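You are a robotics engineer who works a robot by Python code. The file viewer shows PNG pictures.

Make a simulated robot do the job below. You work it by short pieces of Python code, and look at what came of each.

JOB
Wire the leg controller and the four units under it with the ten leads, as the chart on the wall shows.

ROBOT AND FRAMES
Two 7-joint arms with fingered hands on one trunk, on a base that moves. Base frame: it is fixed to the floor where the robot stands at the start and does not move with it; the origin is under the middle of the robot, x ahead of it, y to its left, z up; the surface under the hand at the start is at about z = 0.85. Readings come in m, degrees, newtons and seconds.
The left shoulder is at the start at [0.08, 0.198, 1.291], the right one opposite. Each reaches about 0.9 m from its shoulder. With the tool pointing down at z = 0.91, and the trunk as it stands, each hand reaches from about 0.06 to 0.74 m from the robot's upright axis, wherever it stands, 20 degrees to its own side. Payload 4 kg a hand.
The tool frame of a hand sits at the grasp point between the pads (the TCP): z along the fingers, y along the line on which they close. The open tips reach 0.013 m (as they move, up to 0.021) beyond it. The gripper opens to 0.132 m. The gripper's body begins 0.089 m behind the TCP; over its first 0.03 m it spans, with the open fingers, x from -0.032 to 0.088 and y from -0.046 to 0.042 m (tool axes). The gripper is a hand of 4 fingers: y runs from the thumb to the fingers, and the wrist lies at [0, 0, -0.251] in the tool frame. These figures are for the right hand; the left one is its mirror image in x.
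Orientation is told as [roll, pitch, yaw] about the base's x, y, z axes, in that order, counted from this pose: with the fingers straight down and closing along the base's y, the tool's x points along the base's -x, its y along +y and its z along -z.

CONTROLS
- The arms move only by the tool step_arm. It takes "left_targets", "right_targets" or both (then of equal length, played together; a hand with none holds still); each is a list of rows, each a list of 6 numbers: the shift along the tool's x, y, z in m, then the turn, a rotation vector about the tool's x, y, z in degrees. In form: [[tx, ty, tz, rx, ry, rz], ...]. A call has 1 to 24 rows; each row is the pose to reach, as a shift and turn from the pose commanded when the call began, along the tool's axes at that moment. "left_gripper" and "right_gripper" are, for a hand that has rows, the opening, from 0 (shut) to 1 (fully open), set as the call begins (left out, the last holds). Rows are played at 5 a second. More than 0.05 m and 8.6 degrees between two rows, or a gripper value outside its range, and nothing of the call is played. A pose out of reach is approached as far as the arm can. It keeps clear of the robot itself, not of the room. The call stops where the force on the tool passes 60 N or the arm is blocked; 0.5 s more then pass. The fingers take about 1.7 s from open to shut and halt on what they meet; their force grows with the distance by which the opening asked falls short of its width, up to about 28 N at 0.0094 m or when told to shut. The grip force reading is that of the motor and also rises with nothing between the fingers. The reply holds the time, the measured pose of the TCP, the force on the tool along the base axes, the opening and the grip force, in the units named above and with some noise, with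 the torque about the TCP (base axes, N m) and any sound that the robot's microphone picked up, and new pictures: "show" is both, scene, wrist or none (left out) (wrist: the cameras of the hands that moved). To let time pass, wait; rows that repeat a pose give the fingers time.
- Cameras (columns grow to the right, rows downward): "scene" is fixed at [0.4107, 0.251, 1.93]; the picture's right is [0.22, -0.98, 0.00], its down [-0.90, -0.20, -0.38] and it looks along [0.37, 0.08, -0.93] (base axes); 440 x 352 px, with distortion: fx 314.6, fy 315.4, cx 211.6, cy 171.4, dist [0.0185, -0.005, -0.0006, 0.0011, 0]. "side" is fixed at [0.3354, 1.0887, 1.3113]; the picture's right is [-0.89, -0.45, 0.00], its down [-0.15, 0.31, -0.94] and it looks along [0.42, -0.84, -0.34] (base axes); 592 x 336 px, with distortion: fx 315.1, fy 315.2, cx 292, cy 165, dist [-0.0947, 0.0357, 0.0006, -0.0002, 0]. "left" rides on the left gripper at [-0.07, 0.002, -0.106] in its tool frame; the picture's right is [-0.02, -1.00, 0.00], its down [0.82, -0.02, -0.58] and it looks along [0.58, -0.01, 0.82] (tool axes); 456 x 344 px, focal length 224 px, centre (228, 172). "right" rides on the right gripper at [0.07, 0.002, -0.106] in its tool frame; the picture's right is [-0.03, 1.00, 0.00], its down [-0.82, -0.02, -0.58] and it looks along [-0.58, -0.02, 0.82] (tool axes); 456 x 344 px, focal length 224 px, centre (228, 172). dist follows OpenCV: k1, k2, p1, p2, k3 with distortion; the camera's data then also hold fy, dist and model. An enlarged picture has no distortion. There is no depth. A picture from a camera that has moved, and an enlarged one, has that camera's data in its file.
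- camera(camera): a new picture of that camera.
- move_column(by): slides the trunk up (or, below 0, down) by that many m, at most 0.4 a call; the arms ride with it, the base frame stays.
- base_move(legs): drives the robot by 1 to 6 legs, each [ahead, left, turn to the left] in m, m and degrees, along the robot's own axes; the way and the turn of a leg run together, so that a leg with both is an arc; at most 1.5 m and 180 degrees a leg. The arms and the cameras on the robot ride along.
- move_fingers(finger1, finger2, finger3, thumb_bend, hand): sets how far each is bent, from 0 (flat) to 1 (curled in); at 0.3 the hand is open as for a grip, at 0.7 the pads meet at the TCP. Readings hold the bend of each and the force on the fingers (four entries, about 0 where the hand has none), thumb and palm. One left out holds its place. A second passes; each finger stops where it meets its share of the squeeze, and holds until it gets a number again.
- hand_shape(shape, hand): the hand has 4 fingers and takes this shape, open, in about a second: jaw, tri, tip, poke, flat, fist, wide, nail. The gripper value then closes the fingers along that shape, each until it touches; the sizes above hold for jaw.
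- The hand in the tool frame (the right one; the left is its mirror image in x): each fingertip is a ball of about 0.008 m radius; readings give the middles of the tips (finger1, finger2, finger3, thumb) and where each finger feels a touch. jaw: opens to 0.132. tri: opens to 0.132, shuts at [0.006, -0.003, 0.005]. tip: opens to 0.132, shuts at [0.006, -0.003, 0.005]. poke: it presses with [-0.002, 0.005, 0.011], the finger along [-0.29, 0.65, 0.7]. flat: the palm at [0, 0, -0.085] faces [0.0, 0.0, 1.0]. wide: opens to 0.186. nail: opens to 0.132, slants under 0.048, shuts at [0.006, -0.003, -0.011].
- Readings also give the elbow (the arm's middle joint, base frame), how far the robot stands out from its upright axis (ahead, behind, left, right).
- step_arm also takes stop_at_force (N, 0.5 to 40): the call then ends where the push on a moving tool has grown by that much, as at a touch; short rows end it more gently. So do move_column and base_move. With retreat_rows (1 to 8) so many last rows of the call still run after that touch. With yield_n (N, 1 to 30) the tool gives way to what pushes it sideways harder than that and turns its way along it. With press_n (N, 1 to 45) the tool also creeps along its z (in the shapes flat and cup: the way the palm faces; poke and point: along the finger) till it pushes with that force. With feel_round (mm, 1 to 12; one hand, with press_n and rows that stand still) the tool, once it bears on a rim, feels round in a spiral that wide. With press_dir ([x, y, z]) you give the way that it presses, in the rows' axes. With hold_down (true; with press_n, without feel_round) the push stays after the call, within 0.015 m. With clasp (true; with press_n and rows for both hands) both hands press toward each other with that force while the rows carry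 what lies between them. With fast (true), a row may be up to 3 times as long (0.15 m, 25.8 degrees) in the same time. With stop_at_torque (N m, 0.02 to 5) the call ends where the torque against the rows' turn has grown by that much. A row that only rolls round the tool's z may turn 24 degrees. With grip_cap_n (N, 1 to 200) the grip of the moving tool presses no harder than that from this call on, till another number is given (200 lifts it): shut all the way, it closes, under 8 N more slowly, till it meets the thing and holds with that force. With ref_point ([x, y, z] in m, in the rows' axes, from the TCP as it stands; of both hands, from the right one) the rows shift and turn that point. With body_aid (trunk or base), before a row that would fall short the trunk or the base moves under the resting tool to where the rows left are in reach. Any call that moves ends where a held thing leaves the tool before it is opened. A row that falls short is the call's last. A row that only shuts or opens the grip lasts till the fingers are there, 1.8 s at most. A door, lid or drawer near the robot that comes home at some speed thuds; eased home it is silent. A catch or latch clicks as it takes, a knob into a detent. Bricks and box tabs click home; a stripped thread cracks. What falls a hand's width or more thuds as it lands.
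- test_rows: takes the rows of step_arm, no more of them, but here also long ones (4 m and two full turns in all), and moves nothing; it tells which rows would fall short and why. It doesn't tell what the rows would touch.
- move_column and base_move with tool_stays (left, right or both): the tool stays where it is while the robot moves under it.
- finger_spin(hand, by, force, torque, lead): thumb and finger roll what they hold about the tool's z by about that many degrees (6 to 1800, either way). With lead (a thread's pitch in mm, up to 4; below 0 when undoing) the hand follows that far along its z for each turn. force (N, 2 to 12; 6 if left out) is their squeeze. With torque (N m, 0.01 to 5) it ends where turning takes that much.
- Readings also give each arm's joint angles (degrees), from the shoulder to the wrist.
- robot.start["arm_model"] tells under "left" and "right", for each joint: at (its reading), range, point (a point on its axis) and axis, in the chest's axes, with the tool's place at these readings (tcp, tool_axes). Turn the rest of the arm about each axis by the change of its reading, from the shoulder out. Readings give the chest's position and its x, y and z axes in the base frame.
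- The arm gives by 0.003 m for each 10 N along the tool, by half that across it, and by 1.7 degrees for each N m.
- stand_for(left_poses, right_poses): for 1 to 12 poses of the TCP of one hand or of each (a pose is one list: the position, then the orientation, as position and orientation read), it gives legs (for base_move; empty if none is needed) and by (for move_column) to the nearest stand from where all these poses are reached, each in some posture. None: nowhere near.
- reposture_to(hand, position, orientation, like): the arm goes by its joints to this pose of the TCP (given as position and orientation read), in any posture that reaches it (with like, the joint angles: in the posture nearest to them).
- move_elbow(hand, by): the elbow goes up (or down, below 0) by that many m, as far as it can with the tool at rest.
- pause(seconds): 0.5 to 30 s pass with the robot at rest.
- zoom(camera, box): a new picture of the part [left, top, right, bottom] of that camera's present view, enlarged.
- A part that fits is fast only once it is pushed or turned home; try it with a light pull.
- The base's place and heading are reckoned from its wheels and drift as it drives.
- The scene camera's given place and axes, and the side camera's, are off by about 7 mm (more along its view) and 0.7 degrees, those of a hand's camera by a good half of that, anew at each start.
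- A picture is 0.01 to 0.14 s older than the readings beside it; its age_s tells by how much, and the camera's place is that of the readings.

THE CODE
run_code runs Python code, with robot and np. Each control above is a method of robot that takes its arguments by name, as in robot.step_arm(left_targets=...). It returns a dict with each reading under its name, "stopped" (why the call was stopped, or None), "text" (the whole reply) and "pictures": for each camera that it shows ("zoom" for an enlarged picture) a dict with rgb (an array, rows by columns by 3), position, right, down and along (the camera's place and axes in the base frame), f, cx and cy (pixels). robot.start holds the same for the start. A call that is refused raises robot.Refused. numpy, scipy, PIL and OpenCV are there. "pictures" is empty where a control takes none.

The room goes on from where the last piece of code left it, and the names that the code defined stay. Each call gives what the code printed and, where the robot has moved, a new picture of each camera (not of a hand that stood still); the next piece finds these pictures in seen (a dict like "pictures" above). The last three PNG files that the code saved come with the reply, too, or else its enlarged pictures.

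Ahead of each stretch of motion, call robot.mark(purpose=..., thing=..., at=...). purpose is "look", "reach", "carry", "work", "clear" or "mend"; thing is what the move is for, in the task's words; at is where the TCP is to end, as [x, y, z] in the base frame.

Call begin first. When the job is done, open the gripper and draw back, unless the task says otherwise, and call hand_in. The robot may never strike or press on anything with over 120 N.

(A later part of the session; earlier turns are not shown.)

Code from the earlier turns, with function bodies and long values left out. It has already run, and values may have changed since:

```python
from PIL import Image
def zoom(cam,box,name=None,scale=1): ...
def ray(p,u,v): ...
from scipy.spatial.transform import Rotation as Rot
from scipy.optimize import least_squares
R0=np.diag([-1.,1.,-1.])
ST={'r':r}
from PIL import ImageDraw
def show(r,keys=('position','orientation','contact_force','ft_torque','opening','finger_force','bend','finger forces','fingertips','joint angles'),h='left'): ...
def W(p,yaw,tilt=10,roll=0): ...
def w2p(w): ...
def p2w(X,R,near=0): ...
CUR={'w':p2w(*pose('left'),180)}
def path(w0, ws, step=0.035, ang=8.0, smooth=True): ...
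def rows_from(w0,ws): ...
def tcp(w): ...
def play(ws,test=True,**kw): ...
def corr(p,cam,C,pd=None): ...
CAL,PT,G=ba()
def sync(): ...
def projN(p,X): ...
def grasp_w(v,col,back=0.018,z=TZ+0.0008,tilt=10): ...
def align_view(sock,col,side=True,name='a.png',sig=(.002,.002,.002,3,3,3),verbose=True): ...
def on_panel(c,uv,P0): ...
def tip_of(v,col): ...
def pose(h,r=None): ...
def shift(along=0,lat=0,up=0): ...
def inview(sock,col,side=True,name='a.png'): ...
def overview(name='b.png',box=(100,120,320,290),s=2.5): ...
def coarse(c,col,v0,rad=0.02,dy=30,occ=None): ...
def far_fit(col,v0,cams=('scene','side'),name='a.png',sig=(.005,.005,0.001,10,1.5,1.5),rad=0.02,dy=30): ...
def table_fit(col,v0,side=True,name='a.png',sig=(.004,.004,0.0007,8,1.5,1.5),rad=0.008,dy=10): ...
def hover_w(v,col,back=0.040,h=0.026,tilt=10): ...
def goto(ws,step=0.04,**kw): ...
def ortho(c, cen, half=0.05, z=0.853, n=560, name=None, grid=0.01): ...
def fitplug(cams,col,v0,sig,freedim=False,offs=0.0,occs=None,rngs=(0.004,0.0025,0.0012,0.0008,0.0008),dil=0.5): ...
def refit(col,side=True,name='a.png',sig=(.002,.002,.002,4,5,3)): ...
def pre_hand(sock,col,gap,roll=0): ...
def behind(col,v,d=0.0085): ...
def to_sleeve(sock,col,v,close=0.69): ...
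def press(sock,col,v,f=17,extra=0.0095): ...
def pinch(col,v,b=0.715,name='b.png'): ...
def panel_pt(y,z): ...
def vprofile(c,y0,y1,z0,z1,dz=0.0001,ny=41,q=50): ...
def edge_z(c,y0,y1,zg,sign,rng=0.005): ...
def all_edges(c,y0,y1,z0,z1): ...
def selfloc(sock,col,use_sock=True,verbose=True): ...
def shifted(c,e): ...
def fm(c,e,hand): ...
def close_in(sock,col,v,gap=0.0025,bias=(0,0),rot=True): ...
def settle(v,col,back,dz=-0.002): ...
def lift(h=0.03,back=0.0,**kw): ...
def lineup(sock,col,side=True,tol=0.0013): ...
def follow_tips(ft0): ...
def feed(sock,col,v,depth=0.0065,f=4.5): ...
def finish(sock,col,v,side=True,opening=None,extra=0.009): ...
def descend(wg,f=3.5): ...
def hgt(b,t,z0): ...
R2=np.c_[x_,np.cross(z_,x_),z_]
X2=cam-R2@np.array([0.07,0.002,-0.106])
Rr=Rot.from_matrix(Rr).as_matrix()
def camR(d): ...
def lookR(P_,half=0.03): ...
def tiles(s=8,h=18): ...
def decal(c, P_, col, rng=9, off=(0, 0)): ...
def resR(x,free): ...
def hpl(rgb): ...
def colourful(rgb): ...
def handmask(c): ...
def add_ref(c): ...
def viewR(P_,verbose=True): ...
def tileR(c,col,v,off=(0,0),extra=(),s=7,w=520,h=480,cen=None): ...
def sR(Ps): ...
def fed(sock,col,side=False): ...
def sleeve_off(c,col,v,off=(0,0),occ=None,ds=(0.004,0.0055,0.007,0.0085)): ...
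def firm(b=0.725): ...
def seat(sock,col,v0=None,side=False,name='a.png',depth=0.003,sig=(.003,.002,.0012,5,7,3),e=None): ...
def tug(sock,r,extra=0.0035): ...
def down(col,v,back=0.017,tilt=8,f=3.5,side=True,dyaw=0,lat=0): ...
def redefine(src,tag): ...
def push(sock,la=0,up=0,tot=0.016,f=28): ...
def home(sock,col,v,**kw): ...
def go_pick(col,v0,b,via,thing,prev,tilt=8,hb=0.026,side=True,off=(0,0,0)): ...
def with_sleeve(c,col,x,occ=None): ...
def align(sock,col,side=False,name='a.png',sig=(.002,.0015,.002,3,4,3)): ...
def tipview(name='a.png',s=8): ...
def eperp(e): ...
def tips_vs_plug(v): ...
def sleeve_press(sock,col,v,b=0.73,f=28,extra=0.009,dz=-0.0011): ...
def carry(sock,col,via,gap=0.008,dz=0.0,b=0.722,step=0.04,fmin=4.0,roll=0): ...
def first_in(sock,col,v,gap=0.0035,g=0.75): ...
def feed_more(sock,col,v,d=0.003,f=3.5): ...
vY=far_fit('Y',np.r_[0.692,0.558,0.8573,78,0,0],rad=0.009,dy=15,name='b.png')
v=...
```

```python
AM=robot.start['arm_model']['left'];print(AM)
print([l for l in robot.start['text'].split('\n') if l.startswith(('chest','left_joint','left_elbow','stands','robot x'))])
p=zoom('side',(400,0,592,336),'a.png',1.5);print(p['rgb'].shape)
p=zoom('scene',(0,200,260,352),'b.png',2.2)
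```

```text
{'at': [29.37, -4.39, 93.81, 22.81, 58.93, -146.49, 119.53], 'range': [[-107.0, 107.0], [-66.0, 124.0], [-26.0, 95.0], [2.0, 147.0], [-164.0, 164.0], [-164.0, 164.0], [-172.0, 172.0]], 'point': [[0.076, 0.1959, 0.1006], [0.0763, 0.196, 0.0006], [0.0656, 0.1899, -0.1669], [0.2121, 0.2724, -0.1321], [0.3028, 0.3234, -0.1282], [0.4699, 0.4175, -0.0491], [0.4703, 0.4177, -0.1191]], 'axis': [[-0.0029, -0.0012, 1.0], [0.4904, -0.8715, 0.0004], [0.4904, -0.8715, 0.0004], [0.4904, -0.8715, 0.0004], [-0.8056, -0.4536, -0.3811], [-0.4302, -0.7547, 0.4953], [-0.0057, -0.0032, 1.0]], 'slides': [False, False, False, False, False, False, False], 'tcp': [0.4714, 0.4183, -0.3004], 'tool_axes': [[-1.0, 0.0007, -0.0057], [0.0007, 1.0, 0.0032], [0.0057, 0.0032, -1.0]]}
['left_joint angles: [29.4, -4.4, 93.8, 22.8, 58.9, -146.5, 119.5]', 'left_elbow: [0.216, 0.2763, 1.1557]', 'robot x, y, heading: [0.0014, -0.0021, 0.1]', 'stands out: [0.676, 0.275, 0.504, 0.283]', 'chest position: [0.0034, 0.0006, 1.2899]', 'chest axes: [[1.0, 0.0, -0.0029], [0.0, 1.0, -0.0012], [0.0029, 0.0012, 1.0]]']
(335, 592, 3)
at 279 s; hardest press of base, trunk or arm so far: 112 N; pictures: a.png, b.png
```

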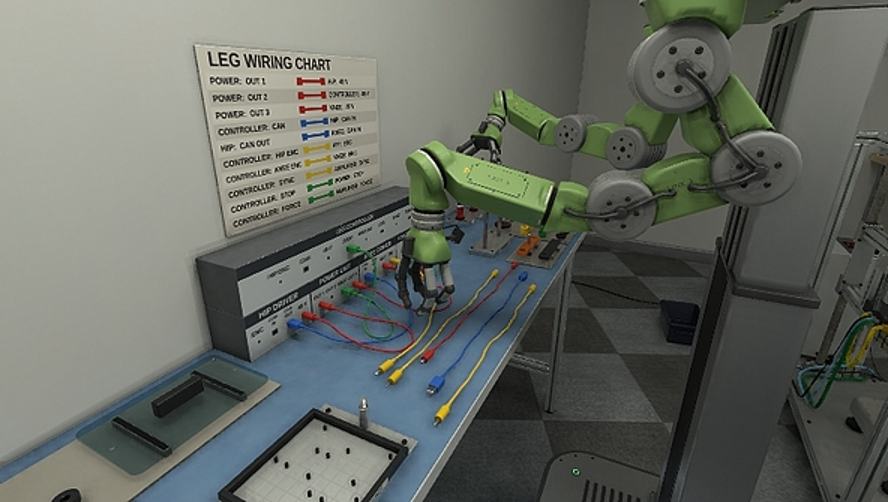

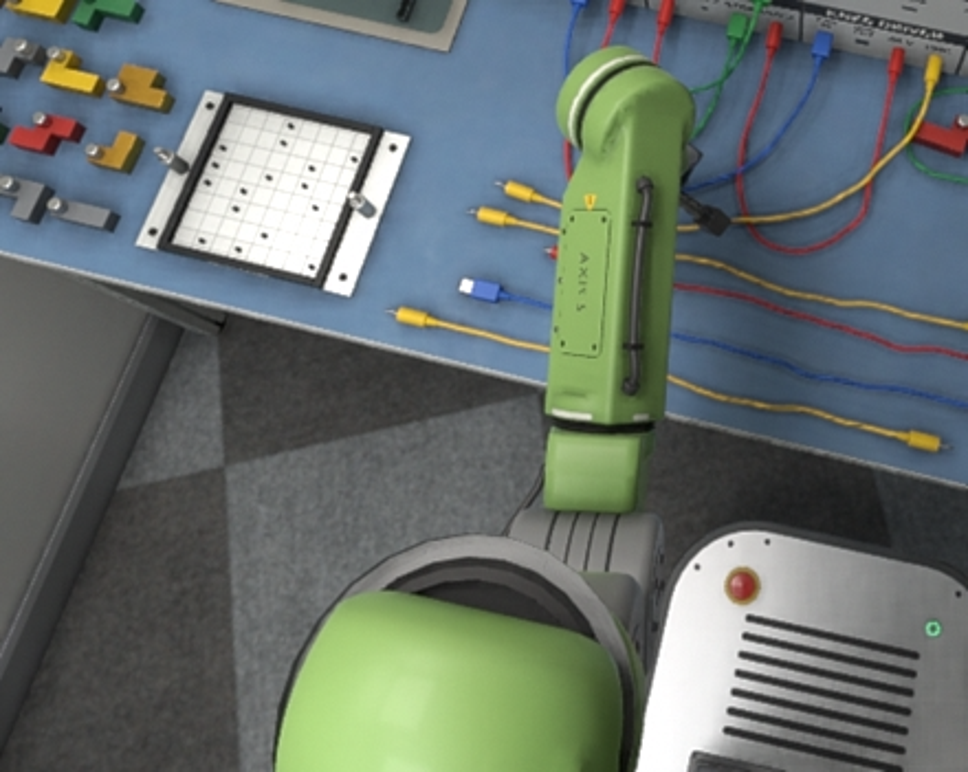

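```python
p=zoom('side',(440,0,592,86),'a.png',2);ps=corr(p,'side',CAL)
p2=zoom('side',(440,150,592,236),'b.png',2);ps2=corr(p2,'side',CAL)
def chest(r=None):
    t=(r or ST['r'])['text'].split('\n');P_=eval([l for l in t if l.startswith('chest position')][0].split(':')[1]);A=eval([l for l in t if l.startswith('chest axes')][0].split(':')[1]);return np.array(P_),np.array(A).T
def fk(q,C=None):
    C=C or chest();R=np.eye(3);t=np.zeros(3);out=[]
    for i in range(7):
        p_,a=np.array(AM['point'][i]),np.array(AM['axis'][i]);out.append((C[0]+C[1]@(R@p_+t),C[1]@R@a))
        Ri=Rot.from_rotvec(a*np.radians(q[i]-AM['at'][i])).as_matrix();t=R@(p_-Ri@p_)+t;R=R@Ri
    return out,C[0]+C[1]@(R@np.array(AM['tcp'])+t),C[1]@R@np.array(AM['tool_axes']).T
J,X_,R_=fk(ST['r']['left_joint angles']);print([j[0].round(3).tolist() for j in J],X_)
```

```text
[[0.33, 0.344, 1.431], [0.33, 0.345, 1.331], [0.219, 0.327, 1.206], [0.374, 0.352, 1.135], [0.476, 0.369, 1.124], [0.675, 0.401, 1.173], [0.678, 0.407, 1.104]] [0.6851 0.4234 0.9233]
at 279 s; hardest press of base, trunk or arm so far: 112 N; pictures: a.png, b.png
```

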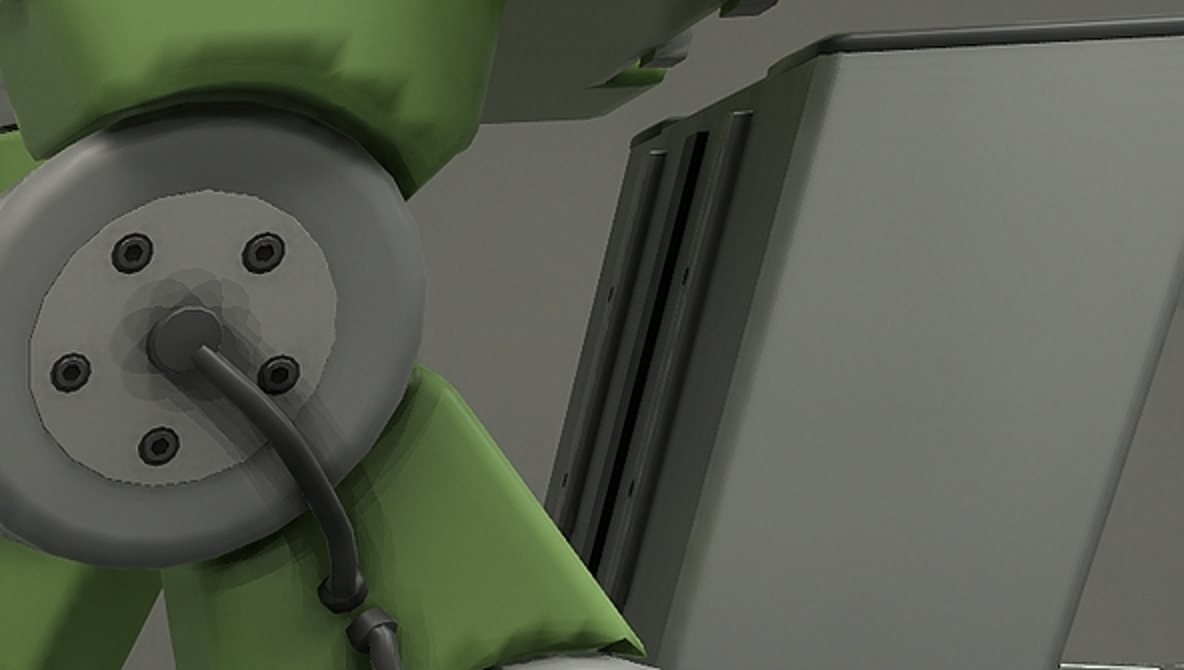

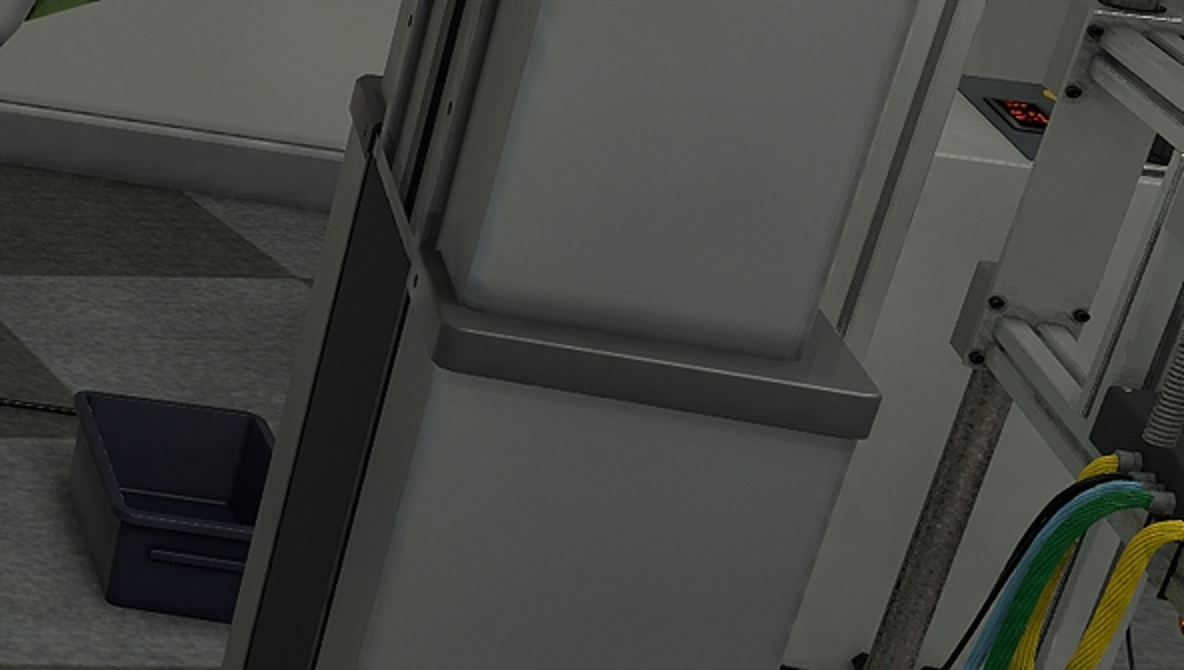

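```python
def f_(x):
    A=np.array([[x[0],0.149+x[1],x[2]],[x[0],0.149-x[1],x[2]]]);return (projN(ps,A)-np.array([[828,55],[632,148]])/2).ravel()
s_=least_squares(f_,[0.15,0.1,1.38]);print(s_.x,s_.fun)
o,d=ray(ps,1122/2,460/2);t=(0.149+s_.x[1]-o[1])/d[1];print('rear edge',o+d*t)
for uv in((440,330),(878,400)): 
    o,d=ray(ps2,uv[0]/2,uv[1]/2);print('collar',o+d*((0.149+s_.x[1]+0.012-o[1])/d[1]))
# housing: radius from picture
p3=zoom('side',(470,70,570,150),'a.png',2);ps3=corr(p3,'side',CAL)
im=Image.open('a.png');d=ImageDraw.Draw(im);c3,a3=J[2]
e1=np.cross(a3,[0,0,1]);e1/=np.linalg.norm(e1);e2=np.cross(a3,e1)
for hw,k in((-0.06,'yellow'),(0.06,'red')):
    Q=np.array([c3+a3*hw+0.062*(e1*np.cos(t)+e2*np.sin(t)) for t in np.linspace(0,6.3,40)]);d.line([tuple(u) for u in projN(ps3,Q)*2],fill=k)
im.save('a.png');print(a3)
```

```text
[0.1846 0.1285 1.4031] [-0.5715 -1.1233  0.7845  1.542 ]
rear edge [0.0988 0.2775 1.3038]
collar [0.1909 0.2895 1.0053]
collar [0.0798 0.2895 1.0067]
[ 0.1603 -0.9871 -0.0016]
at 279 s; hardest press of base, trunk or arm so far: 112 N; pictures: a.png
```

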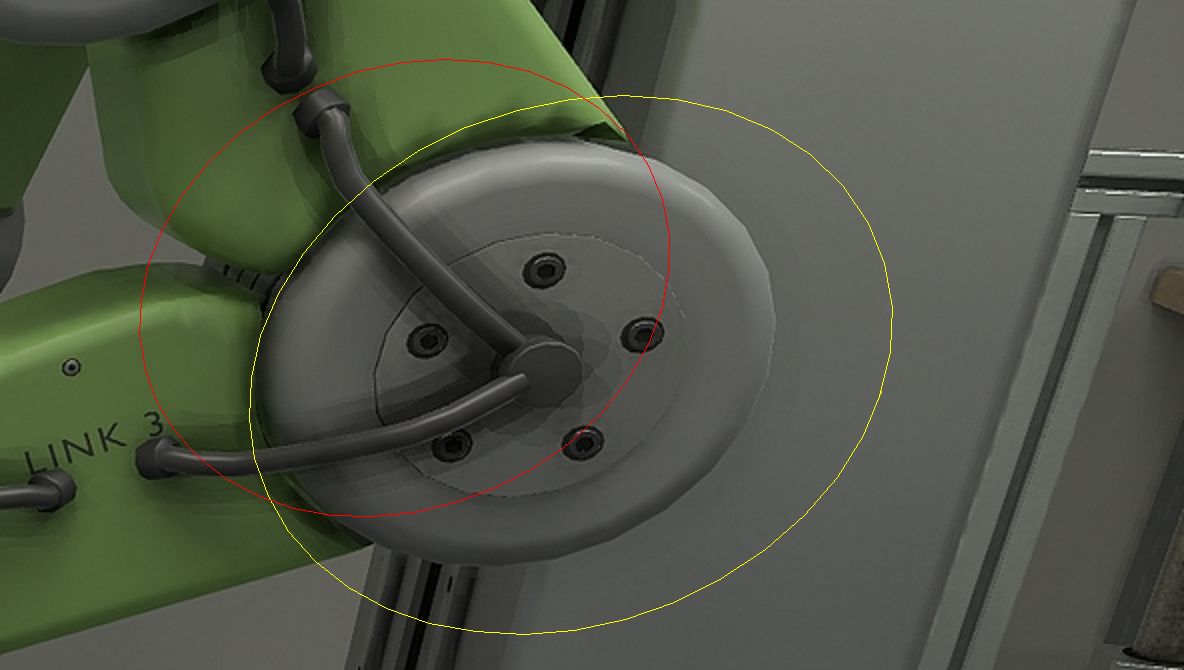

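```python
def clear(q,C=None):
    J,_,_=fk(q,C);c3,a3=J[2];e1=np.cross([0,0,1],a3);e1/=np.linalg.norm(e1);e2=np.cross(a3,e1)
    Q=np.array([c3+a3*h+0.052*(e1*np.cos(t)+e2*np.sin(t)) for t in np.linspace(0,6.28,36) for h in(-0.045,0,0.02,0.045)])
    dx=Q[:,0]-0.185;dy=Q[:,1]-0.2775;return float(np.min(np.where((dx<0)&(dy<0),np.maximum(dx,dy),np.hypot(np.maximum(dx,0),np.maximum(dy,0)))))
RG=np.array(AM['range'])
def ik(w,q0,ez=None,C=None):
    X,R=w2p(w)
    def f(q):
        J,X_,R_=fk(q,C);return np.r_[(X_-X)*1e3,Rot.from_matrix(R.T@R_).as_rotvec(degrees=True)*3,(J[3][0][2]-ez)*100 if ez else 0,(q-q0)*0.002]
    s=least_squares(f,np.clip(q0,RG[:,0]+.1,RG[:,1]-.1),bounds=RG.T);return s.x,np.abs(s.fun[:6]).max()
q0=np.array(ST['r']['left_joint angles']);m=sync();print('now',clear(q0),m)
for nm,w in (('here',m),('Y1L',W([0.692,0.543,0.86],82,6)),('R3L',W([0.642,0.482,0.86],88,6)),('B2L',W([0.594,0.545,0.86],88,6)),('Y3L',W([0.556,0.603,0.86],88,6)),('Y2R',W([0.656,0.097,0.86],-90,6)),('CKNEE',W([0.865,0.287,0.974],0,6)),('via',W([0.73,0.40,0.99],45,6)),('H_ENC',W([0.87,0.617,0.884],0,6))):
    print(nm)
    for ez in(1.13,1.09,1.05,1.02):
        q1=q0.copy();q1[6]+=w[3]-m[3];q,er=ik(w,q1,ez);print('  ',ez,q.round(0),'err %.1f clear %.3f'%(er,clear(q)),fk(q)[0][3][0].round(2))
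```

```text
now -0.0033593498046237125 [ 0.6965  0.4421  0.9174 66.4573  5.5554  0.0909]
here
   1.13 [   9.  -39.   93.   51.   40. -127.   11.] err 0.0 clear -0.003 [0.38 0.35 1.13]
   1.09 [   9.  -30.   74.   68.   49. -140.   19.] err 0.0 clear 0.018 [0.39 0.35 1.09]
   1.05 [   9.  -17.   50.   87.   65. -159.   35.] err 0.0 clear 0.052 [0.4  0.36 1.05]
   1.02 [   9.  -15.   45.   90.   69. -164.   39.] err 0.3 clear 0.060 [0.4  0.36 1.04]
Y1L
   1.13 [  23.  -29.   88.   34.   31. -110.    4.] err 0.0 clear 0.026 [0.4  0.38 1.13]
   1.09 [  23.  -23.   71.   54.   36. -121.    9.] err 0.0 clear 0.042 [0.4  0.38 1.09]
   1.05 [  23.  -13.   48.   74.   44. -133.   16.] err 0.0 clear 0.070 [0.41 0.38 1.05]
   1.02 [  23.    0.   21.   93.   52. -145.   24.] err 0.0 clear 0.108 [0.42 0.38 1.02]
R3L
   1.13 [  16.  -49.   95.   48.   31. -112.   18.] err 0.0 clear -0.014 [0.35 0.35 1.13]
   1.09 [  16.  -41.   77.   65.   37. -123.   23.] err 0.0 clear 0.002 [0.35 0.35 1.09]
   1.05 [  16.  -29.   55.   83.   45. -136.   30.] err 0.0 clear 0.024 [0.35 0.35 1.05]
   1.02 [  16.  -17.   34.   98.   53. -147.   38.] err 0.0 clear 0.056 [0.36 0.35 1.02]
B2L
   1.13 [  30.  -55.   95.   53.   31. -110.    3.] err 0.0 clear -0.018 [0.33 0.34 1.13]
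   1.09 [  30.  -46.   77.   69.   36. -121.    8.] err 0.0 clear -0.003 [0.33 0.34 1.09]
   1.05 [  30.  -34.   56.   86.   44. -133.   15.] err 0.0 clear 0.020 [0.33 0.35 1.05]
   1.02 [  30.  -21.   35.  101.   52. -144.   23.] err 0.0 clear 0.048 [0.34 0.35 1.02]
Y3L
   1.13 [  43.  -54.   95.   52.   31. -109.  -11.] err 0.0 clear -0.022 [0.33 0.35 1.13]
   1.09 [  43.  -45.   77.   68.   36. -119.   -6.] err 0.0 clear -0.009 [0.33 0.35 1.09]
   1.05 [  43.  -33.   56.   85.   44. -131.    1.] err 0.0 clear 0.011 [0.34 0.35 1.05]
   1.02 [  43.  -21.   35.  100.   51. -142.    8.] err 0.0 clear 0.041 [0.34 0.36 1.02]
Y2R
   1.13 [ -32.  -30.   89.   35.   41. -110. -112.] err 0.0 clear 0.089 [0.4  0.3  1.13]
   1.09 [ -32.  -24.   71.   54.   47. -121. -106.] err 0.0 clear 0.089 [0.4  0.3  1.09]
   1.05 [ -32.  -14.   48.   74.   55. -133.  -97.] err 0.0 clear 0.089 [0.4  0.3  1.05]
   1.02 [ -32.   -1.   22.   93.   63. -144.  -89.] err 0.0 clear 0.095 [0.41 0.3  1.02]
CKNEE
   1.13 [  -7.   12.   53.   50.   54. -140.  -29.] err 0.0 clear 0.125 [0.53 0.32 1.13]
   1.09 [  -7.   26.   21.   77.   71. -161.  -12.] err 0.0 clear 0.162 [0.55 0.32 1.09]
   1.05 [  -7.   29.   14.   82.   74. -164.   -9.] err 0.6 clear 0.169 [0.55 0.32 1.08]
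   1.02 [  -7.   29.   13.   83.   74. -164.   -9.] err 1.1 clear 0.170 [0.55 0.32 1.08]
via
   1.13 [   3.  -28.   88.   59.   58. -151.   12.] err 0.0 clear 0.022 [0.41 0.35 1.13]
   1.09 [   3.  -23.   77.   68.   70. -164.   23.] err 0.2 clear 0.035 [0.42 0.35 1.11]
   1.05 [   3.  -23.   76.   69.   70. -164.   23.] err 0.8 clear 0.035 [0.42 0.35 1.11]
   1.02 [   3.  -23.   76.   70.   70. -164.   23.] err 1.2 clear 0.035 [0.42 0.35 1.11]
H_ENC
   1.13 [  28.   37.   19.   43.   40. -113.  -81.] err 0.0 clear 0.208 [0.56 0.47 1.13]
   1.09 [  28.   49.  -12.   64.   43. -118.  -78.] err 0.3 clear 0.235 [0.56 0.47 1.11]
   1.05 [  28.   49.  -12.   65.   43. -118.  -78.] err 0.8 clear 0.235 [0.56 0.47 1.11]
   1.02 [  28.   49.  -12.   65.   43. -119.  -78.] err 1.2 clear 0.234 [0.55 0.47 1.11]
at 279 s; hardest press of base, trunk or arm so far: 112 N; pictures: none, as the robot has not moved
```

```python
robot.mark(purpose='mend',thing='left upper arm away from the column',at=tcp(sync()))
r=robot.move_elbow(hand='left',by=-0.075);ST['r']=r
show(r,('position','joint angles','elbow','contact_force'));print('clear',clear(r['left_joint angles']),chest()[0],r['right_position'])
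```

```text
t 280.6 stopped: None
   position [0.6886, 0.4256, 0.9213]
   joint angles [8.7, -41.8, 95.3, 50.3, 39.4, -125.4, 10.4]
   elbow [0.3767, 0.3531, 1.1331]
   contact_force [-0.7, -0.1, -0.6]
  >> the left upper arm leant on something, up to 43 N
  >> hardest press of base, trunk or arm so far: 112 N
  >> stops so far: 1
clear -0.0034471798860344904 [0.2549 0.1478 1.3309] [0.818, -0.1376, 1.072]
at 281 s; hardest press of base, trunk or arm so far: 112 N; pictures: scene, side
```

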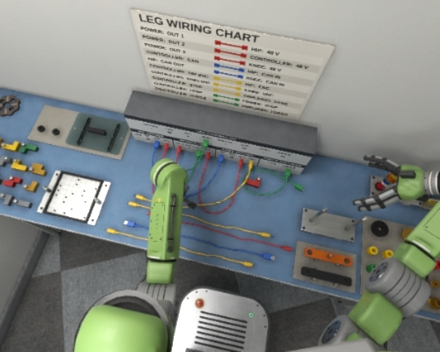

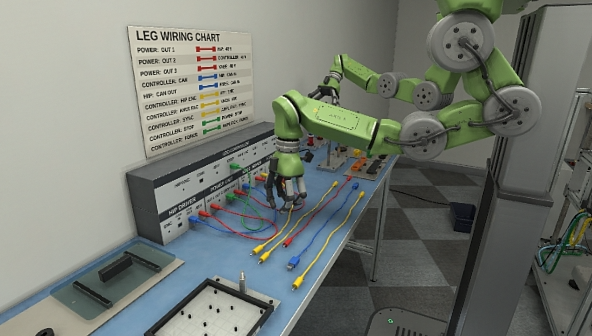

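```python
print(r['text'][-500:])
m=sync();P=[m+[0.02,-0.008,0.003,0,0,0],m+[0.05,-0.015,0.006,0,0,0]]
print(robot.test_rows(left_targets=rows_from(m,P))['text'])
for w in P:
    for ez in(1.135,1.12):
        q,er=ik(w,q0,ez);print(q.round(0),round(er,2),round(clear(q),3))
```

```text
[0.0188, -0.0741, 0.0044]]
right_joint angles: [31.0, 18.0, 65.4, 25.5, 155.5, 162.2, -73.0]
right_elbow: [0.5278, -0.1608, 1.1873]
the left upper arm leant on something, up to 43 N
trunk travel left (down, up): [-0.74, 0.1]
robot x, y, heading: [0.2515, 0.1492, 0.4]
stands out: [0.649, 0.275, 0.318, 0.531]
chest position: [0.2549, 0.1478, 1.3309]
chest axes: [[1.0, 0.0092, -0.0021], [-0.0092, 1.0, 0.0006], [0.0021, -0.0006, 1.0]]
hardest press of base, trunk or arm so far: 112 N
stops so far: 1
every row is in reach
left fingertips at the last pose, as now bent (base frame): [[0.741, 0.388, 0.935], [0.761, 0.42, 0.923], [0.728, 0.434, 0.923], [0.719, 0.398, 0.935]]
[   7.  -34.   92.   45.   40. -126.   12.] 0.0 0.007
[   7.  -31.   86.   52.   43. -131.   15.] 0.0 0.014
[   6.  -24.   87.   41.   40. -127.   15.] 0.0 0.031
[   6.  -22.   81.   48.   43. -132.   17.] 0.0 0.037
at 281 s; hardest press of base, trunk or arm so far: 112 N; pictures: scene, side
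```

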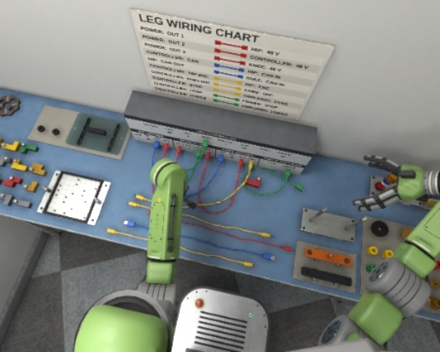

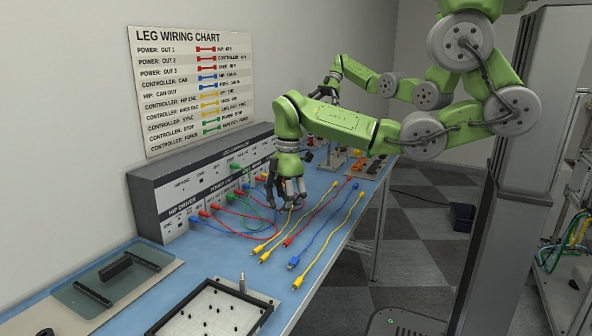

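```python
P=[m+[0.018,-0.004,0.003,0,0,0],m+[0.04,-0.002,0.006,0,0,0]]
robot.mark(purpose='mend',thing='left upper arm away from the column',at=tcp(P[-1]))
r=play(P,test=False);show(r,('position','joint angles','elbow','contact_force'));print('clear',clear(r['left_joint angles']),chest()[0],r['right_position'])
```

```text
t 282.1 stopped: None
   position [0.7287, 0.4227, 0.9267]
   joint angles [7.4, -29.7, 92.4, 41.2, 39.6, -126.0, 12.1]
   elbow [0.4147, 0.358, 1.1382]
   contact_force [0.0, 0.2, -0.9]
  >> the left upper arm leant on something, up to 31 N
  >> hardest press of base, trunk or arm so far: 112 N
  >> stops so far: 1
clear 0.0177448904714582 [0.2552 0.1478 1.3309] [0.8177, -0.1375, 1.0724]
at 282 s; hardest press of base, trunk or arm so far: 112 N; pictures: scene, left, side
```

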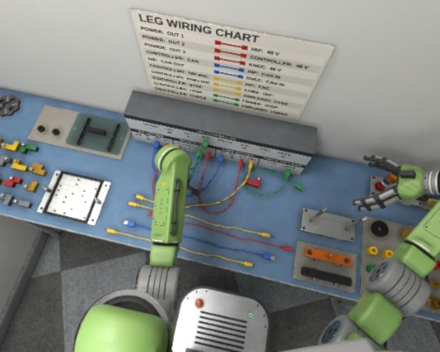

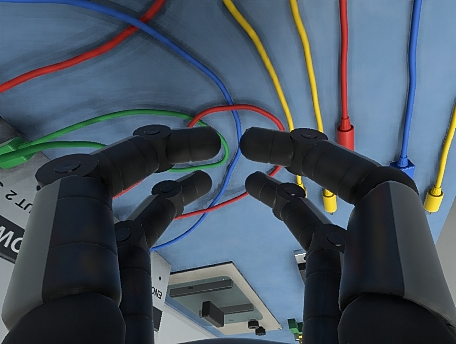

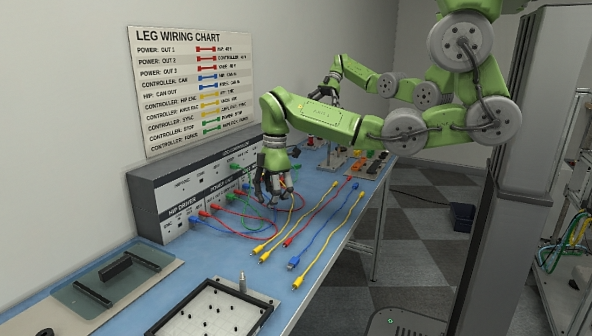

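```python
robot.mark(purpose='mend',thing='left upper arm away from the column',at=tcp(sync()))
r=robot.move_elbow(hand='left',by=-0.075);ST['r']=r
show(r,('position','joint angles','elbow','contact_force'));print('clear',clear(r['left_joint angles']),chest()[0],r['right_position']);print([l for l in r['text'].split('\n')][-6:])
```

```text
t 283.2 stopped: None
   position [0.7287, 0.4228, 0.9267]
   joint angles [7.4, -29.7, 92.4, 41.2, 39.6, -126.0, 12.1]
   elbow [0.4147, 0.358, 1.1382]
   contact_force [-0.2, 0.1, 0.3]
  >> hardest press of base, trunk or arm so far: 112 N
  >> stops so far: 1
clear 0.0177448904714582 [0.2552 0.1478 1.3309] [0.8178, -0.1375, 1.0723]
['robot x, y, heading: [0.2515, 0.1492, 0.4]', 'stands out: [0.649, 0.275, 0.315, 0.531]', 'chest position: [0.2552, 0.1478, 1.3309]', 'chest axes: [[1.0, 0.0092, -0.0023], [-0.0092, 1.0, 0.0006], [0.0023, -0.0006, 1.0]]', 'hardest press of base, trunk or arm so far: 112 N', 'stops so far: 1']
at 283 s; hardest press of base, trunk or arm so far: 112 N; pictures: scene, side
```

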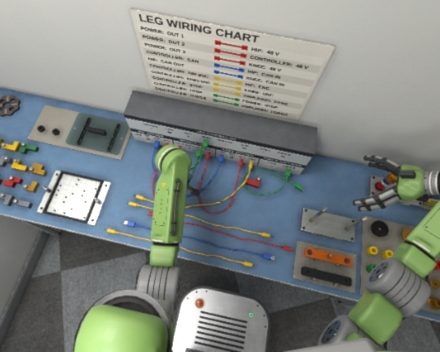

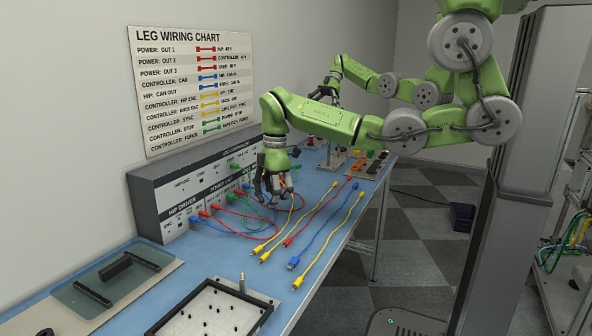

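```python
def orient(R): return [float(a) for a in Rot.from_matrix(R@R0.T).as_euler('xyz',degrees=True)]
print(orient(pose('left')[1]),ST['r']['left_orientation'])
def plan_rep(w,ez,n=9):
    q0=np.array(ST['r']['left_joint angles']);m=sync();q1=q0.copy();q1[6]+=w[3]-m[3];q,er=ik(w,q1,ez);print('target',q.round(1),round(er,2))
    for t in np.linspace(0,1,n):
        qq=q0+(q-q0)*t;J,X_,R_=fk(qq);print('  ',p2w(X_,R_,m[3]+(w[3]-m[3])*t).round(3),'clear %.3f'%clear(qq),'elbow',J[3][0].round(2))
    return q
wh=hover_w(vY,'Y',back=0.026,h=0.036,tilt=6);q=plan_rep(wh,1.045)
```

```text
[-0.13550562897082374, 5.530086468129568, -113.5031952266365] [-0.2, 5.5, -113.4]
target [  22.    -9.6   42.8   83.2   55.7 -149.3   28.4] 0.0
   [ 0.73   0.438  0.926 66.613  5.679  0.051] clear 0.018 elbow [0.41 0.36 1.14]
   [ 0.728  0.45   0.92  68.733  5.389  0.101] clear 0.026 elbow [0.41 0.36 1.13]
   [ 0.725  0.462  0.914 70.787  5.188  0.143] clear 0.034 elbow [0.42 0.36 1.11]
   [ 0.722  0.474  0.91  72.779  5.08   0.174] clear 0.043 elbow [0.42 0.37 1.1 ]
   [ 0.717  0.487  0.905 74.714  5.066  0.189] clear 0.050 elbow [0.42 0.37 1.09]
   [ 0.712  0.499  0.902 76.596  5.15   0.183] clear 0.057 elbow [0.42 0.37 1.08]
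   [ 0.705  0.511  0.899 78.429  5.333  0.153] clear 0.065 elbow [0.42 0.38 1.06]
   [ 0.698  0.524  0.897 80.219  5.616  0.093] clear 0.073 elbow [0.42 0.38 1.05]
   [ 0.69   0.536  0.895 81.969  6.    -0.   ] clear 0.080 elbow [0.42 0.38 1.05]
at 283 s; hardest press of base, trunk or arm so far: 112 N; pictures: none, as the robot has not moved
```

```python
def repost(w,q):
    X,R=w2p(w);r=robot.reposture_to(hand='left',position=[float(a) for a in X],orientation=orient(R),like=[float(a) for a in q]);ST['r']=r;CUR['w']=w.copy();sync()
    show(r,('joint angles','elbow','contact_force','fingertips'));print('at',CUR['w'],'clear %.3f'%clear(r['left_joint angles']),chest()[0],r['right_position']);return r
robot.mark(purpose='reach',thing='yellow lead, plug for CONTROLLER KNEE ENC',at=tcp(grasp_w(vY,'Y',tilt=6)))
r=repost(wh,q)
v=table_fit('Y',vY,rad=0.004,dy=5)
```

```text
t 286.2 stopped: None
   joint angles [21.9, -31.5, 89.4, 42.9, 36.2, -120.8, 10.3]
   elbow [0.3988, 0.3772, 1.1271]
   contact_force [-0.2, 0.1, -0.6]
   fingertips [[-0.0182, 0.0126, -0.0106], [0.0182, 0.0182, 0.0053], [0.0175, -0.0178, 0.0051], [-0.0181, -0.012, -0.0109]]
  >> hardest press of base, trunk or arm so far: 112 N
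  >> stops so far: 1
at [ 0.6903  0.5362  0.8958 82.0924  5.9459  0.2141] clear 0.021 [0.2551 0.1481 1.3309] [0.8196, -0.1386, 1.0725]
plug [ 0.6939  0.5617  0.8577 82.3647  0.3252 -0.1029] edges [89, 94] res 0.14 offs [1.2 0.7]
at 286 s; hardest press of base, trunk or arm so far: 112 N; pictures: scene, left, side, a.png
```

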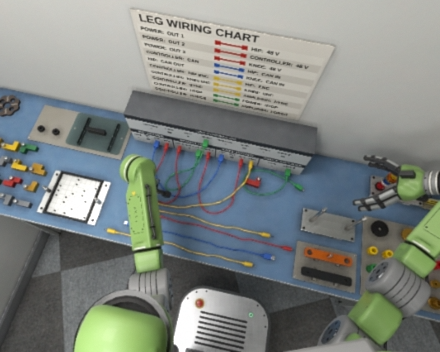

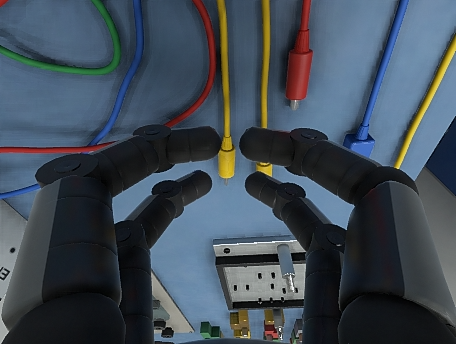

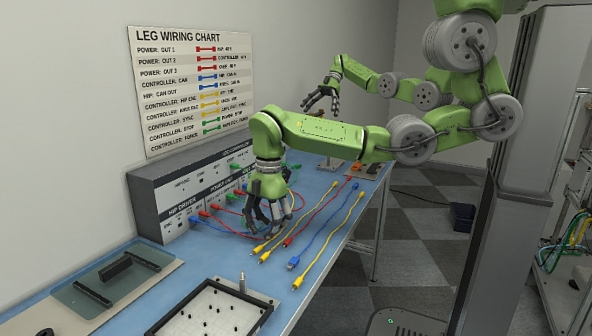

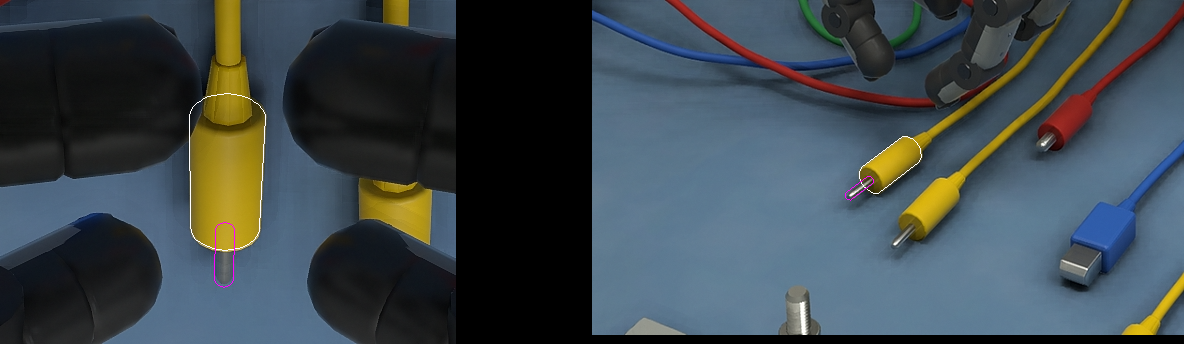

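```python
C0=chest()
def jac(q,C):
    J,X_,R_=fk(q,C);return np.array([np.r_[np.cross(a,X_-p_),a] for p_,a in J]).T,X_,R_
def track(q,ws,C=None):
    # least-norm tracking with joint limits, as the controller seems to do
    C=C or chest();q=np.array(q,float);out=[]
    for w in ws:
        X,R=w2p(w)
        for it in range(12):
            Jm,X_,R_=jac(q,C);e=np.r_[X-X_,Rot.from_matrix(R@R_.T).as_rotvec()]
            if np.abs(e).max()<2e-4: break
            fr=np.ones(7,bool)
            for _ in range(3):
                dq=np.zeros(7);A=Jm[:,fr];dq[fr]=A.T@np.linalg.solve(A@A.T+1e-5*np.eye(6),e);dq=np.degrees(dq);dq*=min(1,8/np.abs(dq).max())
                bad=((q+dq>RG[:,1])&(q>=RG[:,1]-1e-6))|((q+dq<RG[:,0])&(q<=RG[:,0]+1e-6))
                if not bad.any():break
                fr&=~bad
            q=np.clip(q+dq,RG[:,0],RG[:,1])
        out.append((q.copy(),np.abs(e[:3]).max()*1e3,clear2(q,C)))
    return out
def clear2(q,C):
    J,_,_=fk(q,C);c3,a3=J[2];e1=np.cross([0,0,1],a3);e1/=np.linalg.norm(e1);e2=np.cross(a3,e1);t=np.linspace(0,6.28,36)[:,None]
    Q=np.concatenate([c3+a3*h+0.052*(e1*np.cos(t)+e2*np.sin(t)) for h in(-0.045,0,0.02,0.045)]);low=(Q[:,2]<1.02)*0.012
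    dx=Q[:,0]-(C[0][0]-0.0702)-low;dy=Q[:,1]-(C[0][1]+0.1295)-low;return float(np.min(np.where((dx<0)&(dy<0),np.maximum(dx,dy),np.hypot(np.maximum(dx,0),np.maximum(dy,0)))))
qn=np.array(ST['r']['left_joint angles']);m=sync()
# check of the model: from here to the pose at POWER OUT 1 and KNEE 48 V
for w in (W([0.873,0.46,0.876],-3,8),W([0.876,0.223,0.88],-2.5,3.5),W([0.6965,0.4421,0.9174],66.5,5.5)): print(track(qn,path(m,[w]))[-1])
T={'Y2L':W([0.67,0.47,0.88],88,6),'R3L':W([0.642,0.482,0.88],88,6),'B2L':W([0.594,0.545,0.88],88,6),'Y3L':W([0.556,0.603,0.88],88,6),'H_ENC':W([0.888,0.617,0.884],0,6),'HIPENC':W([0.888,0.552,0.974],0,6),'KNEE':W([0.88,0.287,0.974],0,6),'FORCE':W([0.88,0.089,0.974],0,8),'G1R':W([0.86,0.005,0.86],-120,8)}
for dx,dz in((0,0),(0,0.09),(0,-0.08),(0,-0.15),(-0.05,0),(-0.05,-0.06),(-0.07,-0.04),(-0.09,-0.06)):
    C=(C0[0]+[dx,0,dz],C0[1]);q1=track(qn,[m]*3,C)[-1][0];s=''
    for k,w in T.items():
        o=track(q1,path(m,[w],step=0.05),C)[-1];s+=' %s %s'%(k,'%.0f'%(o[2]*1e3) if k[-1]=='L' else 'e%.0f/j6 %.0f/j4 %.0f'%(o[1],o[0][5],o[0][3]))
    print(dx,dz,s)
```

```text
(array([  12.9847,   10.1199,   54.4155,   32.2785,   37.0637, -108.3505,  -71.6668]), np.float64(0.001217684464038804), 0.1348066071688218)
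(array([ -13.7614,   17.2266,   52.5482,   24.6975,   35.477 , -110.9707,  -43.2613]), np.float64(0.004512484398810912), 0.13468027295477125)
(array([   8.9131,  -40.2512,   95.    ,   48.4891,   39.1439, -124.8231,    9.866 ]), np.float64(0.01893392598706356), -0.0032785506375702655)
0 0  Y2L -4 R3L -14 B2L -16 Y3L -19 H_ENC e0/j6 -102/j4 20 HIPENC e0/j6 -122/j4 25 KNEE e0/j6 -126/j4 27 FORCE e0/j6 -117/j4 20 G1R e13/j6 -97/j4 24
0 0.09  Y2L 12 R3L 2 B2L -3 Y3L -8 H_ENC e0/j6 -78/j4 20 HIPENC e0/j6 -106/j4 23 KNEE e0/j6 -110/j4 28 FORCE e0/j6 -101/j4 19 G1R e37/j6 -80/j4 16
0 -0.08  Y2L 0 R3L -9 B2L -13 Y3L -16 H_ENC e0/j6 -121/j4 30 HIPENC e0/j6 -141/j4 31 KNEE e0/j6 -146/j4 31 FORCE e0/j6 -135/j4 27 G1R e0/j6 -106/j4 20
0 -0.15  Y2L 4 R3L -1 B2L -4 Y3L -9 H_ENC e0/j6 -146/j4 54 HIPENC e0/j6 -164/j4 35 KNEE e0/j6 -164/j4 27 FORCE e0/j6 -156/j4 35 G1R e0/j6 -129/j4 39
-0.05 0  Y2L 30 R3L 14 B2L 0 Y3L 4 H_ENC e8/j6 -92/j4 24 HIPENC e0/j6 -113/j4 19 KNEE e0/j6 -119/j4 21 FORCE e0/j6 -108/j4 15 G1R e41/j6 -91/j4 17
-0.05 -0.06  Y2L 28 R3L 14 B2L 0 Y3L 3 H_ENC e0/j6 -100/j4 16 HIPENC e0/j6 -123/j4 20 KNEE e0/j6 -130/j4 21 FORCE e0/j6 -118/j4 16 G1R e31/j6 -96/j4 15
-0.07 -0.04  Y2L 44 R3L 25 B2L 8 Y3L 14 H_ENC e14/j6 -89/j4 15 HIPENC e0/j6 -115/j4 17 KNEE e0/j6 -123/j4 19 FORCE e0/j6 -110/j4 14 G1R e45/j6 -101/j4 24
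-0.09 -0.06  Y2L 62 R3L 41 B2L 23 Y3L 26 H_ENC e25/j6 -99/j4 24 HIPENC e0/j6 -111/j4 15 KNEE e0/j6 -122/j4 17 FORCE e0/j6 -106/j4 13 G1R e53/j6 -104/j4 25
at 286 s; hardest press of base, trunk or arm so far: 112 N; pictures: none, as the robot has not moved
```

```python
T={'Y2L':W([0.665,0.50,0.875],88,4),'R3L':W([0.642,0.482,0.875],88,4),'B2L':W([0.594,0.545,0.875],88,4),'Y3L':W([0.556,0.603,0.875],88,4),'H_ENC':W([0.886,0.617,0.884],0,9),'H_IN':W([0.886,0.58,0.884],0,6),'HIPENC':W([0.886,0.552,0.974],0,5),'A_SYNC':W([0.88,0.11,0.884],0,5),'G1R':W([0.86,0.005,0.86],-120,5)}
def stand(dx,dy,dz):
    C=(C0[0]+[dx,dy,dz],C0[1]);q1=track(qn,[m]*3,C)[-1][0];s=''
    for k,w in T.items():
        o=track(q1,path(m,[w],step=0.06,ang=25),C)[-1];s+=' %s %s'%(k,'%.0f'%(o[2]*1e3) if k[-1]=='L' else 'e%.0f/j3 %.0f/j4 %.0f'%(o[1],o[0][2],o[0][3]))
    print(dx,dy,dz,s)
for a in((-0.04,-0.08,0),(-0.04,-0.08,-0.05),(-0.02,-0.12,-0.03),(-0.03,-0.12,-0.05),(0,-0.15,-0.03),(-0.02,-0.15,-0.06),(-0.06,-0.06,-0.06),(0,-0.18,-0.06),(0.02,-0.2,-0.06),(-0.04,-0.10,-0.1)): stand(*a)
```

```text
-0.04 -0.08 0  Y2L 59 R3L 34 B2L 26 Y3L 34 H_ENC e21/j3 -10/j4 25 H_IN e15/j3 -9/j4 24 HIPENC e0/j3 16/j4 15 A_SYNC e0/j3 37/j4 18 G1R e15/j3 -13/j4 17
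-0.04 -0.08 -0.05  Y2L 56 R3L 30 B2L 22 Y3L 31 H_ENC e12/j3 -13/j4 17 H_IN e5/j3 -13/j4 17 HIPENC e0/j3 21/j4 17 A_SYNC e0/j3 44/j4 19 G1R e5/j3 -8/j4 25
-0.02 -0.12 -0.03  Y2L 61 R3L 38 B2L 30 Y3L 49 H_ENC e20/j3 -8/j4 25 H_IN e12/j3 -14/j4 16 HIPENC e0/j3 17/j4 16 A_SYNC e0/j3 52/j4 23 G1R e0/j3 17/j4 23
-0.03 -0.12 -0.05  Y2L 69 R3L 45 B2L 35 Y3L 52 H_ENC e22/j3 -9/j4 25 H_IN e15/j3 -10/j4 23 HIPENC e0/j3 10/j4 15 A_SYNC e0/j3 51/j4 22 G1R e0/j3 14/j4 22
0 -0.15 -0.03  Y2L 58 R3L 32 B2L 38 Y3L 61 H_ENC e21/j3 -9/j4 26 H_IN e12/j3 -16/j4 19 HIPENC e0/j3 18/j4 16 A_SYNC e0/j3 59/j4 27 G1R e0/j3 30/j4 29
-0.02 -0.15 -0.06  Y2L 73 R3L 47 B2L 47 Y3L 67 H_ENC e30/j3 -13/j4 17 H_IN e19/j3 -7/j4 26 HIPENC e0/j3 -2/j4 16 A_SYNC e0/j3 57/j4 24 G1R e0/j3 25/j4 28
-0.06 -0.06 -0.06  Y2L 64 R3L 38 B2L 32 Y3L 29 H_ENC e15/j3 -14/j4 15 H_IN e10/j3 -13/j4 17 HIPENC e0/j3 13/j4 16 A_SYNC e0/j3 33/j4 16 G1R e22/j3 -14/j4 16
0 -0.18 -0.06  Y2L 73 R3L 46 B2L 56 Y3L 79 H_ENC e33/j3 -13/j4 17 H_IN e21/j3 -9/j4 24 HIPENC e0/j3 -8/j4 17 A_SYNC e0/j3 63/j4 27 G1R e0/j3 35/j4 33
0.02 -0.2 -0.06  Y2L 70 R3L 44 B2L 61 Y3L 86 H_ENC e32/j3 -13/j4 18 H_IN e19/j3 -8/j4 25 HIPENC e0/j3 3/j4 15 A_SYNC e0/j3 69/j4 31 G1R e0/j3 42/j4 38
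-0.04 -0.1 -0.1  Y2L 69 R3L 44 B2L 34 Y3L 45 H_ENC e13/j3 -14/j4 16 H_IN e6/j3 -13/j4 17 HIPENC e0/j3 14/j4 17 A_SYNC e0/j3 50/j4 21 G1R e0/j3 9/j4 23
at 286 s; hardest press of base, trunk or arm so far: 112 N; pictures: none, as the robot has not moved
```

```python
AML,RGL=AM,RG
AM=robot.start['arm_model']['right'];RG=np.array(AM['range']);print(AM['at'],AM['range'])
w2p_=w2p
Xa,Ra=np.array([0.6339,-0.2913,1.1297]),Rr;Xb,Rb=X2,R2;rv_=Rot.from_matrix(Ra.T@Rb).as_rotvec()
w2p=lambda t:(Xa+(Xb-Xa)*t,Ra@Rot.from_rotvec(rv_*t).as_matrix())
try:
    o=track([40.3,-30.0,73.5,107.1,114.4,155.0,24.0],np.linspace(0,1,16),(C0[0]+[0,0,0.003],C0[1]));print(o[0][0].round(0),o[-1][0].round(0),o[-1][1],'real',[31.0,17.5,65.5,25.8,155.7,162.1,-73.1])
finally:
    w2p=w2p_;AM,RG=AML,RGL
# from the start posture to here
w0=p2w(*fk(AM['at'],C0)[1:]);print(w0,track(AM['at'],path(w0,[np.r_[m[:3],m[3]+(360 if w0[3]>m[3]+180 else 0),m[4:]]]),C0)[-1][0].round(0),qn)
```

```text
[-19.94, 41.97, 22.84, 53.44, 105.43, 164.26, 35.37] [[-107.0, 107.0], [-66.0, 124.0], [-26.0, 95.0], [2.0, 147.0], [-164.0, 164.0], [-164.0, 164.0], [-172.0, 172.0]]
[ 39. -29.  72. 108. 114. 154.  25.] [ 31.  19.  61.  30. 155. 164. -73.] 0.00030833931052853814 real [31.0, 17.5, 65.5, 25.8, 155.7, 162.1, -73.1]
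[   0.704     0.5707    1.0246 -179.5129   -0.2006   -0.2069] [107. -66.  95.   2.  78. -15. 172.] [  21.9  -31.5   89.4   42.9   36.2 -120.8   10.3]
at 286 s; hardest press of base, trunk or arm so far: 112 N; pictures: none, as the robot has not moved
```

```python
p=zoom('side',(320,200,560,336),'b.png',2);ps=corr(p,'side',CAL)
def guard(ws,minc=0.012):
    o=track(ST['r']['left_joint angles'],ws);c=[a[2] for a in o];k=int(np.argmin(c));print('column room min %.0f mm at row %d/%d, end q'%(c[k]*1e3,k+1,len(c)),o[-1][0].round(0),'max err %.1f'%max(a[1] for a in o))
    if c[k]<minc: raise RuntimeError('too near the column')
def goto(ws,step=0.04,**kw):
    P=path(CUR['w'],ws,step=step,ang=8.3);guard(P);return play(P,**kw)
guard([grasp_w(v,'Y',0.018,tilt=6)])
wt=W([0.862,0.288,0.974],-1,6);m=grasp_w(v,'Y',0.018,tilt=6)
guard(path(m,[m+[0.004,0,0.03,0,0,0],W([0.745,0.49,0.97],58,6),W([0.79,0.37,1.0],25,6),W([0.825,0.295,0.985],3,6),wt]))
```

```text
column room min 31 mm at row 1/1, end q [  23.  -27.   82.   42.   33. -114.    6.] max err 0.0
column room min 31 mm at row 1/12, end q [  -7.    6.   71.   31.   46. -129.  -38.] max err 0.1
at 286 s; hardest press of base, trunk or arm so far: 112 N; pictures: b.png
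```

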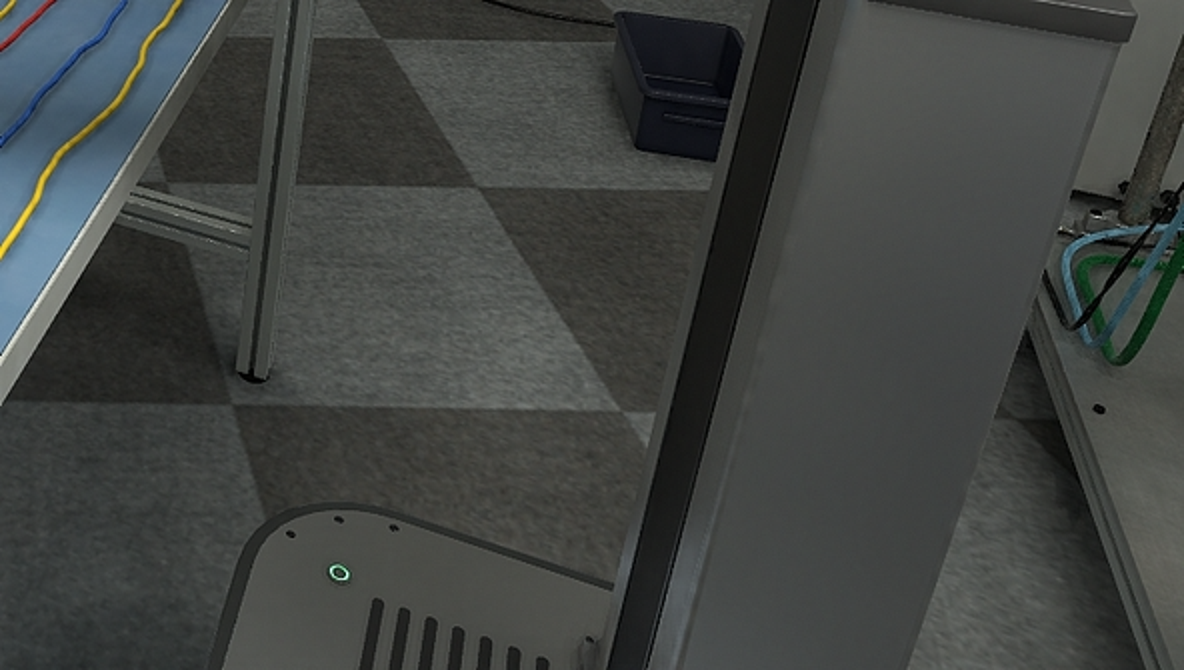

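```python
v,ok=down('Y',v,0.018,6,f=3.5,lat=-0.0005)
print('column room',clear(ST['r']['left_joint angles']))
if ok: v=pinch('Y',v,0.725);print(ST['r']['left_touch'])
```

```text
STOPPED stopped in row 6 (left hand): the force on the tool changed by as much as was asked; the commanded pose now lies on the row's line, as far along as the tool got
down at [ 0.6916  0.5432  0.8608 82.1471  6.1135 -0.1152] [0.1, 0.4, 1.3] [0.0, 0.0, 1.7, 0.0, 0.1, 0.0] [None, None, [0.0136, -0.0174, 0.0149], None]
plug [ 0.6938  0.5612  0.8578 82.3877  1.4815 -0.1305] edges [99, 85] res 0.18 offs [-0.2  0.7]
inhand [18.2  0.3 -3. ] 0.2
column room 0.026195133016810555
pinch [0.0, 4.1, 5.3, 0.1, 0.0, 0.1] [[0.0182, 0.0129, 0.0062], [0.0178, -0.0116, 0.006]] [-1.1, 0.1, 3.1]
plug [ 0.6941  0.5609  0.8578 83.042   1.6623  0.1911] edges [57, 78] res 0.31 offs [-0.2  1.2]
inhand (array([ 0.0183, -0.0002, -0.0032]), np.float64(0.8769685839960744))
[None, [0.0173, 0.0081, 0.0078], [0.0189, -0.0047, 0.0079], None]
at 290 s; hardest press of base, trunk or arm so far: 112 N; pictures: scene, left, side, a.png, b.png
```

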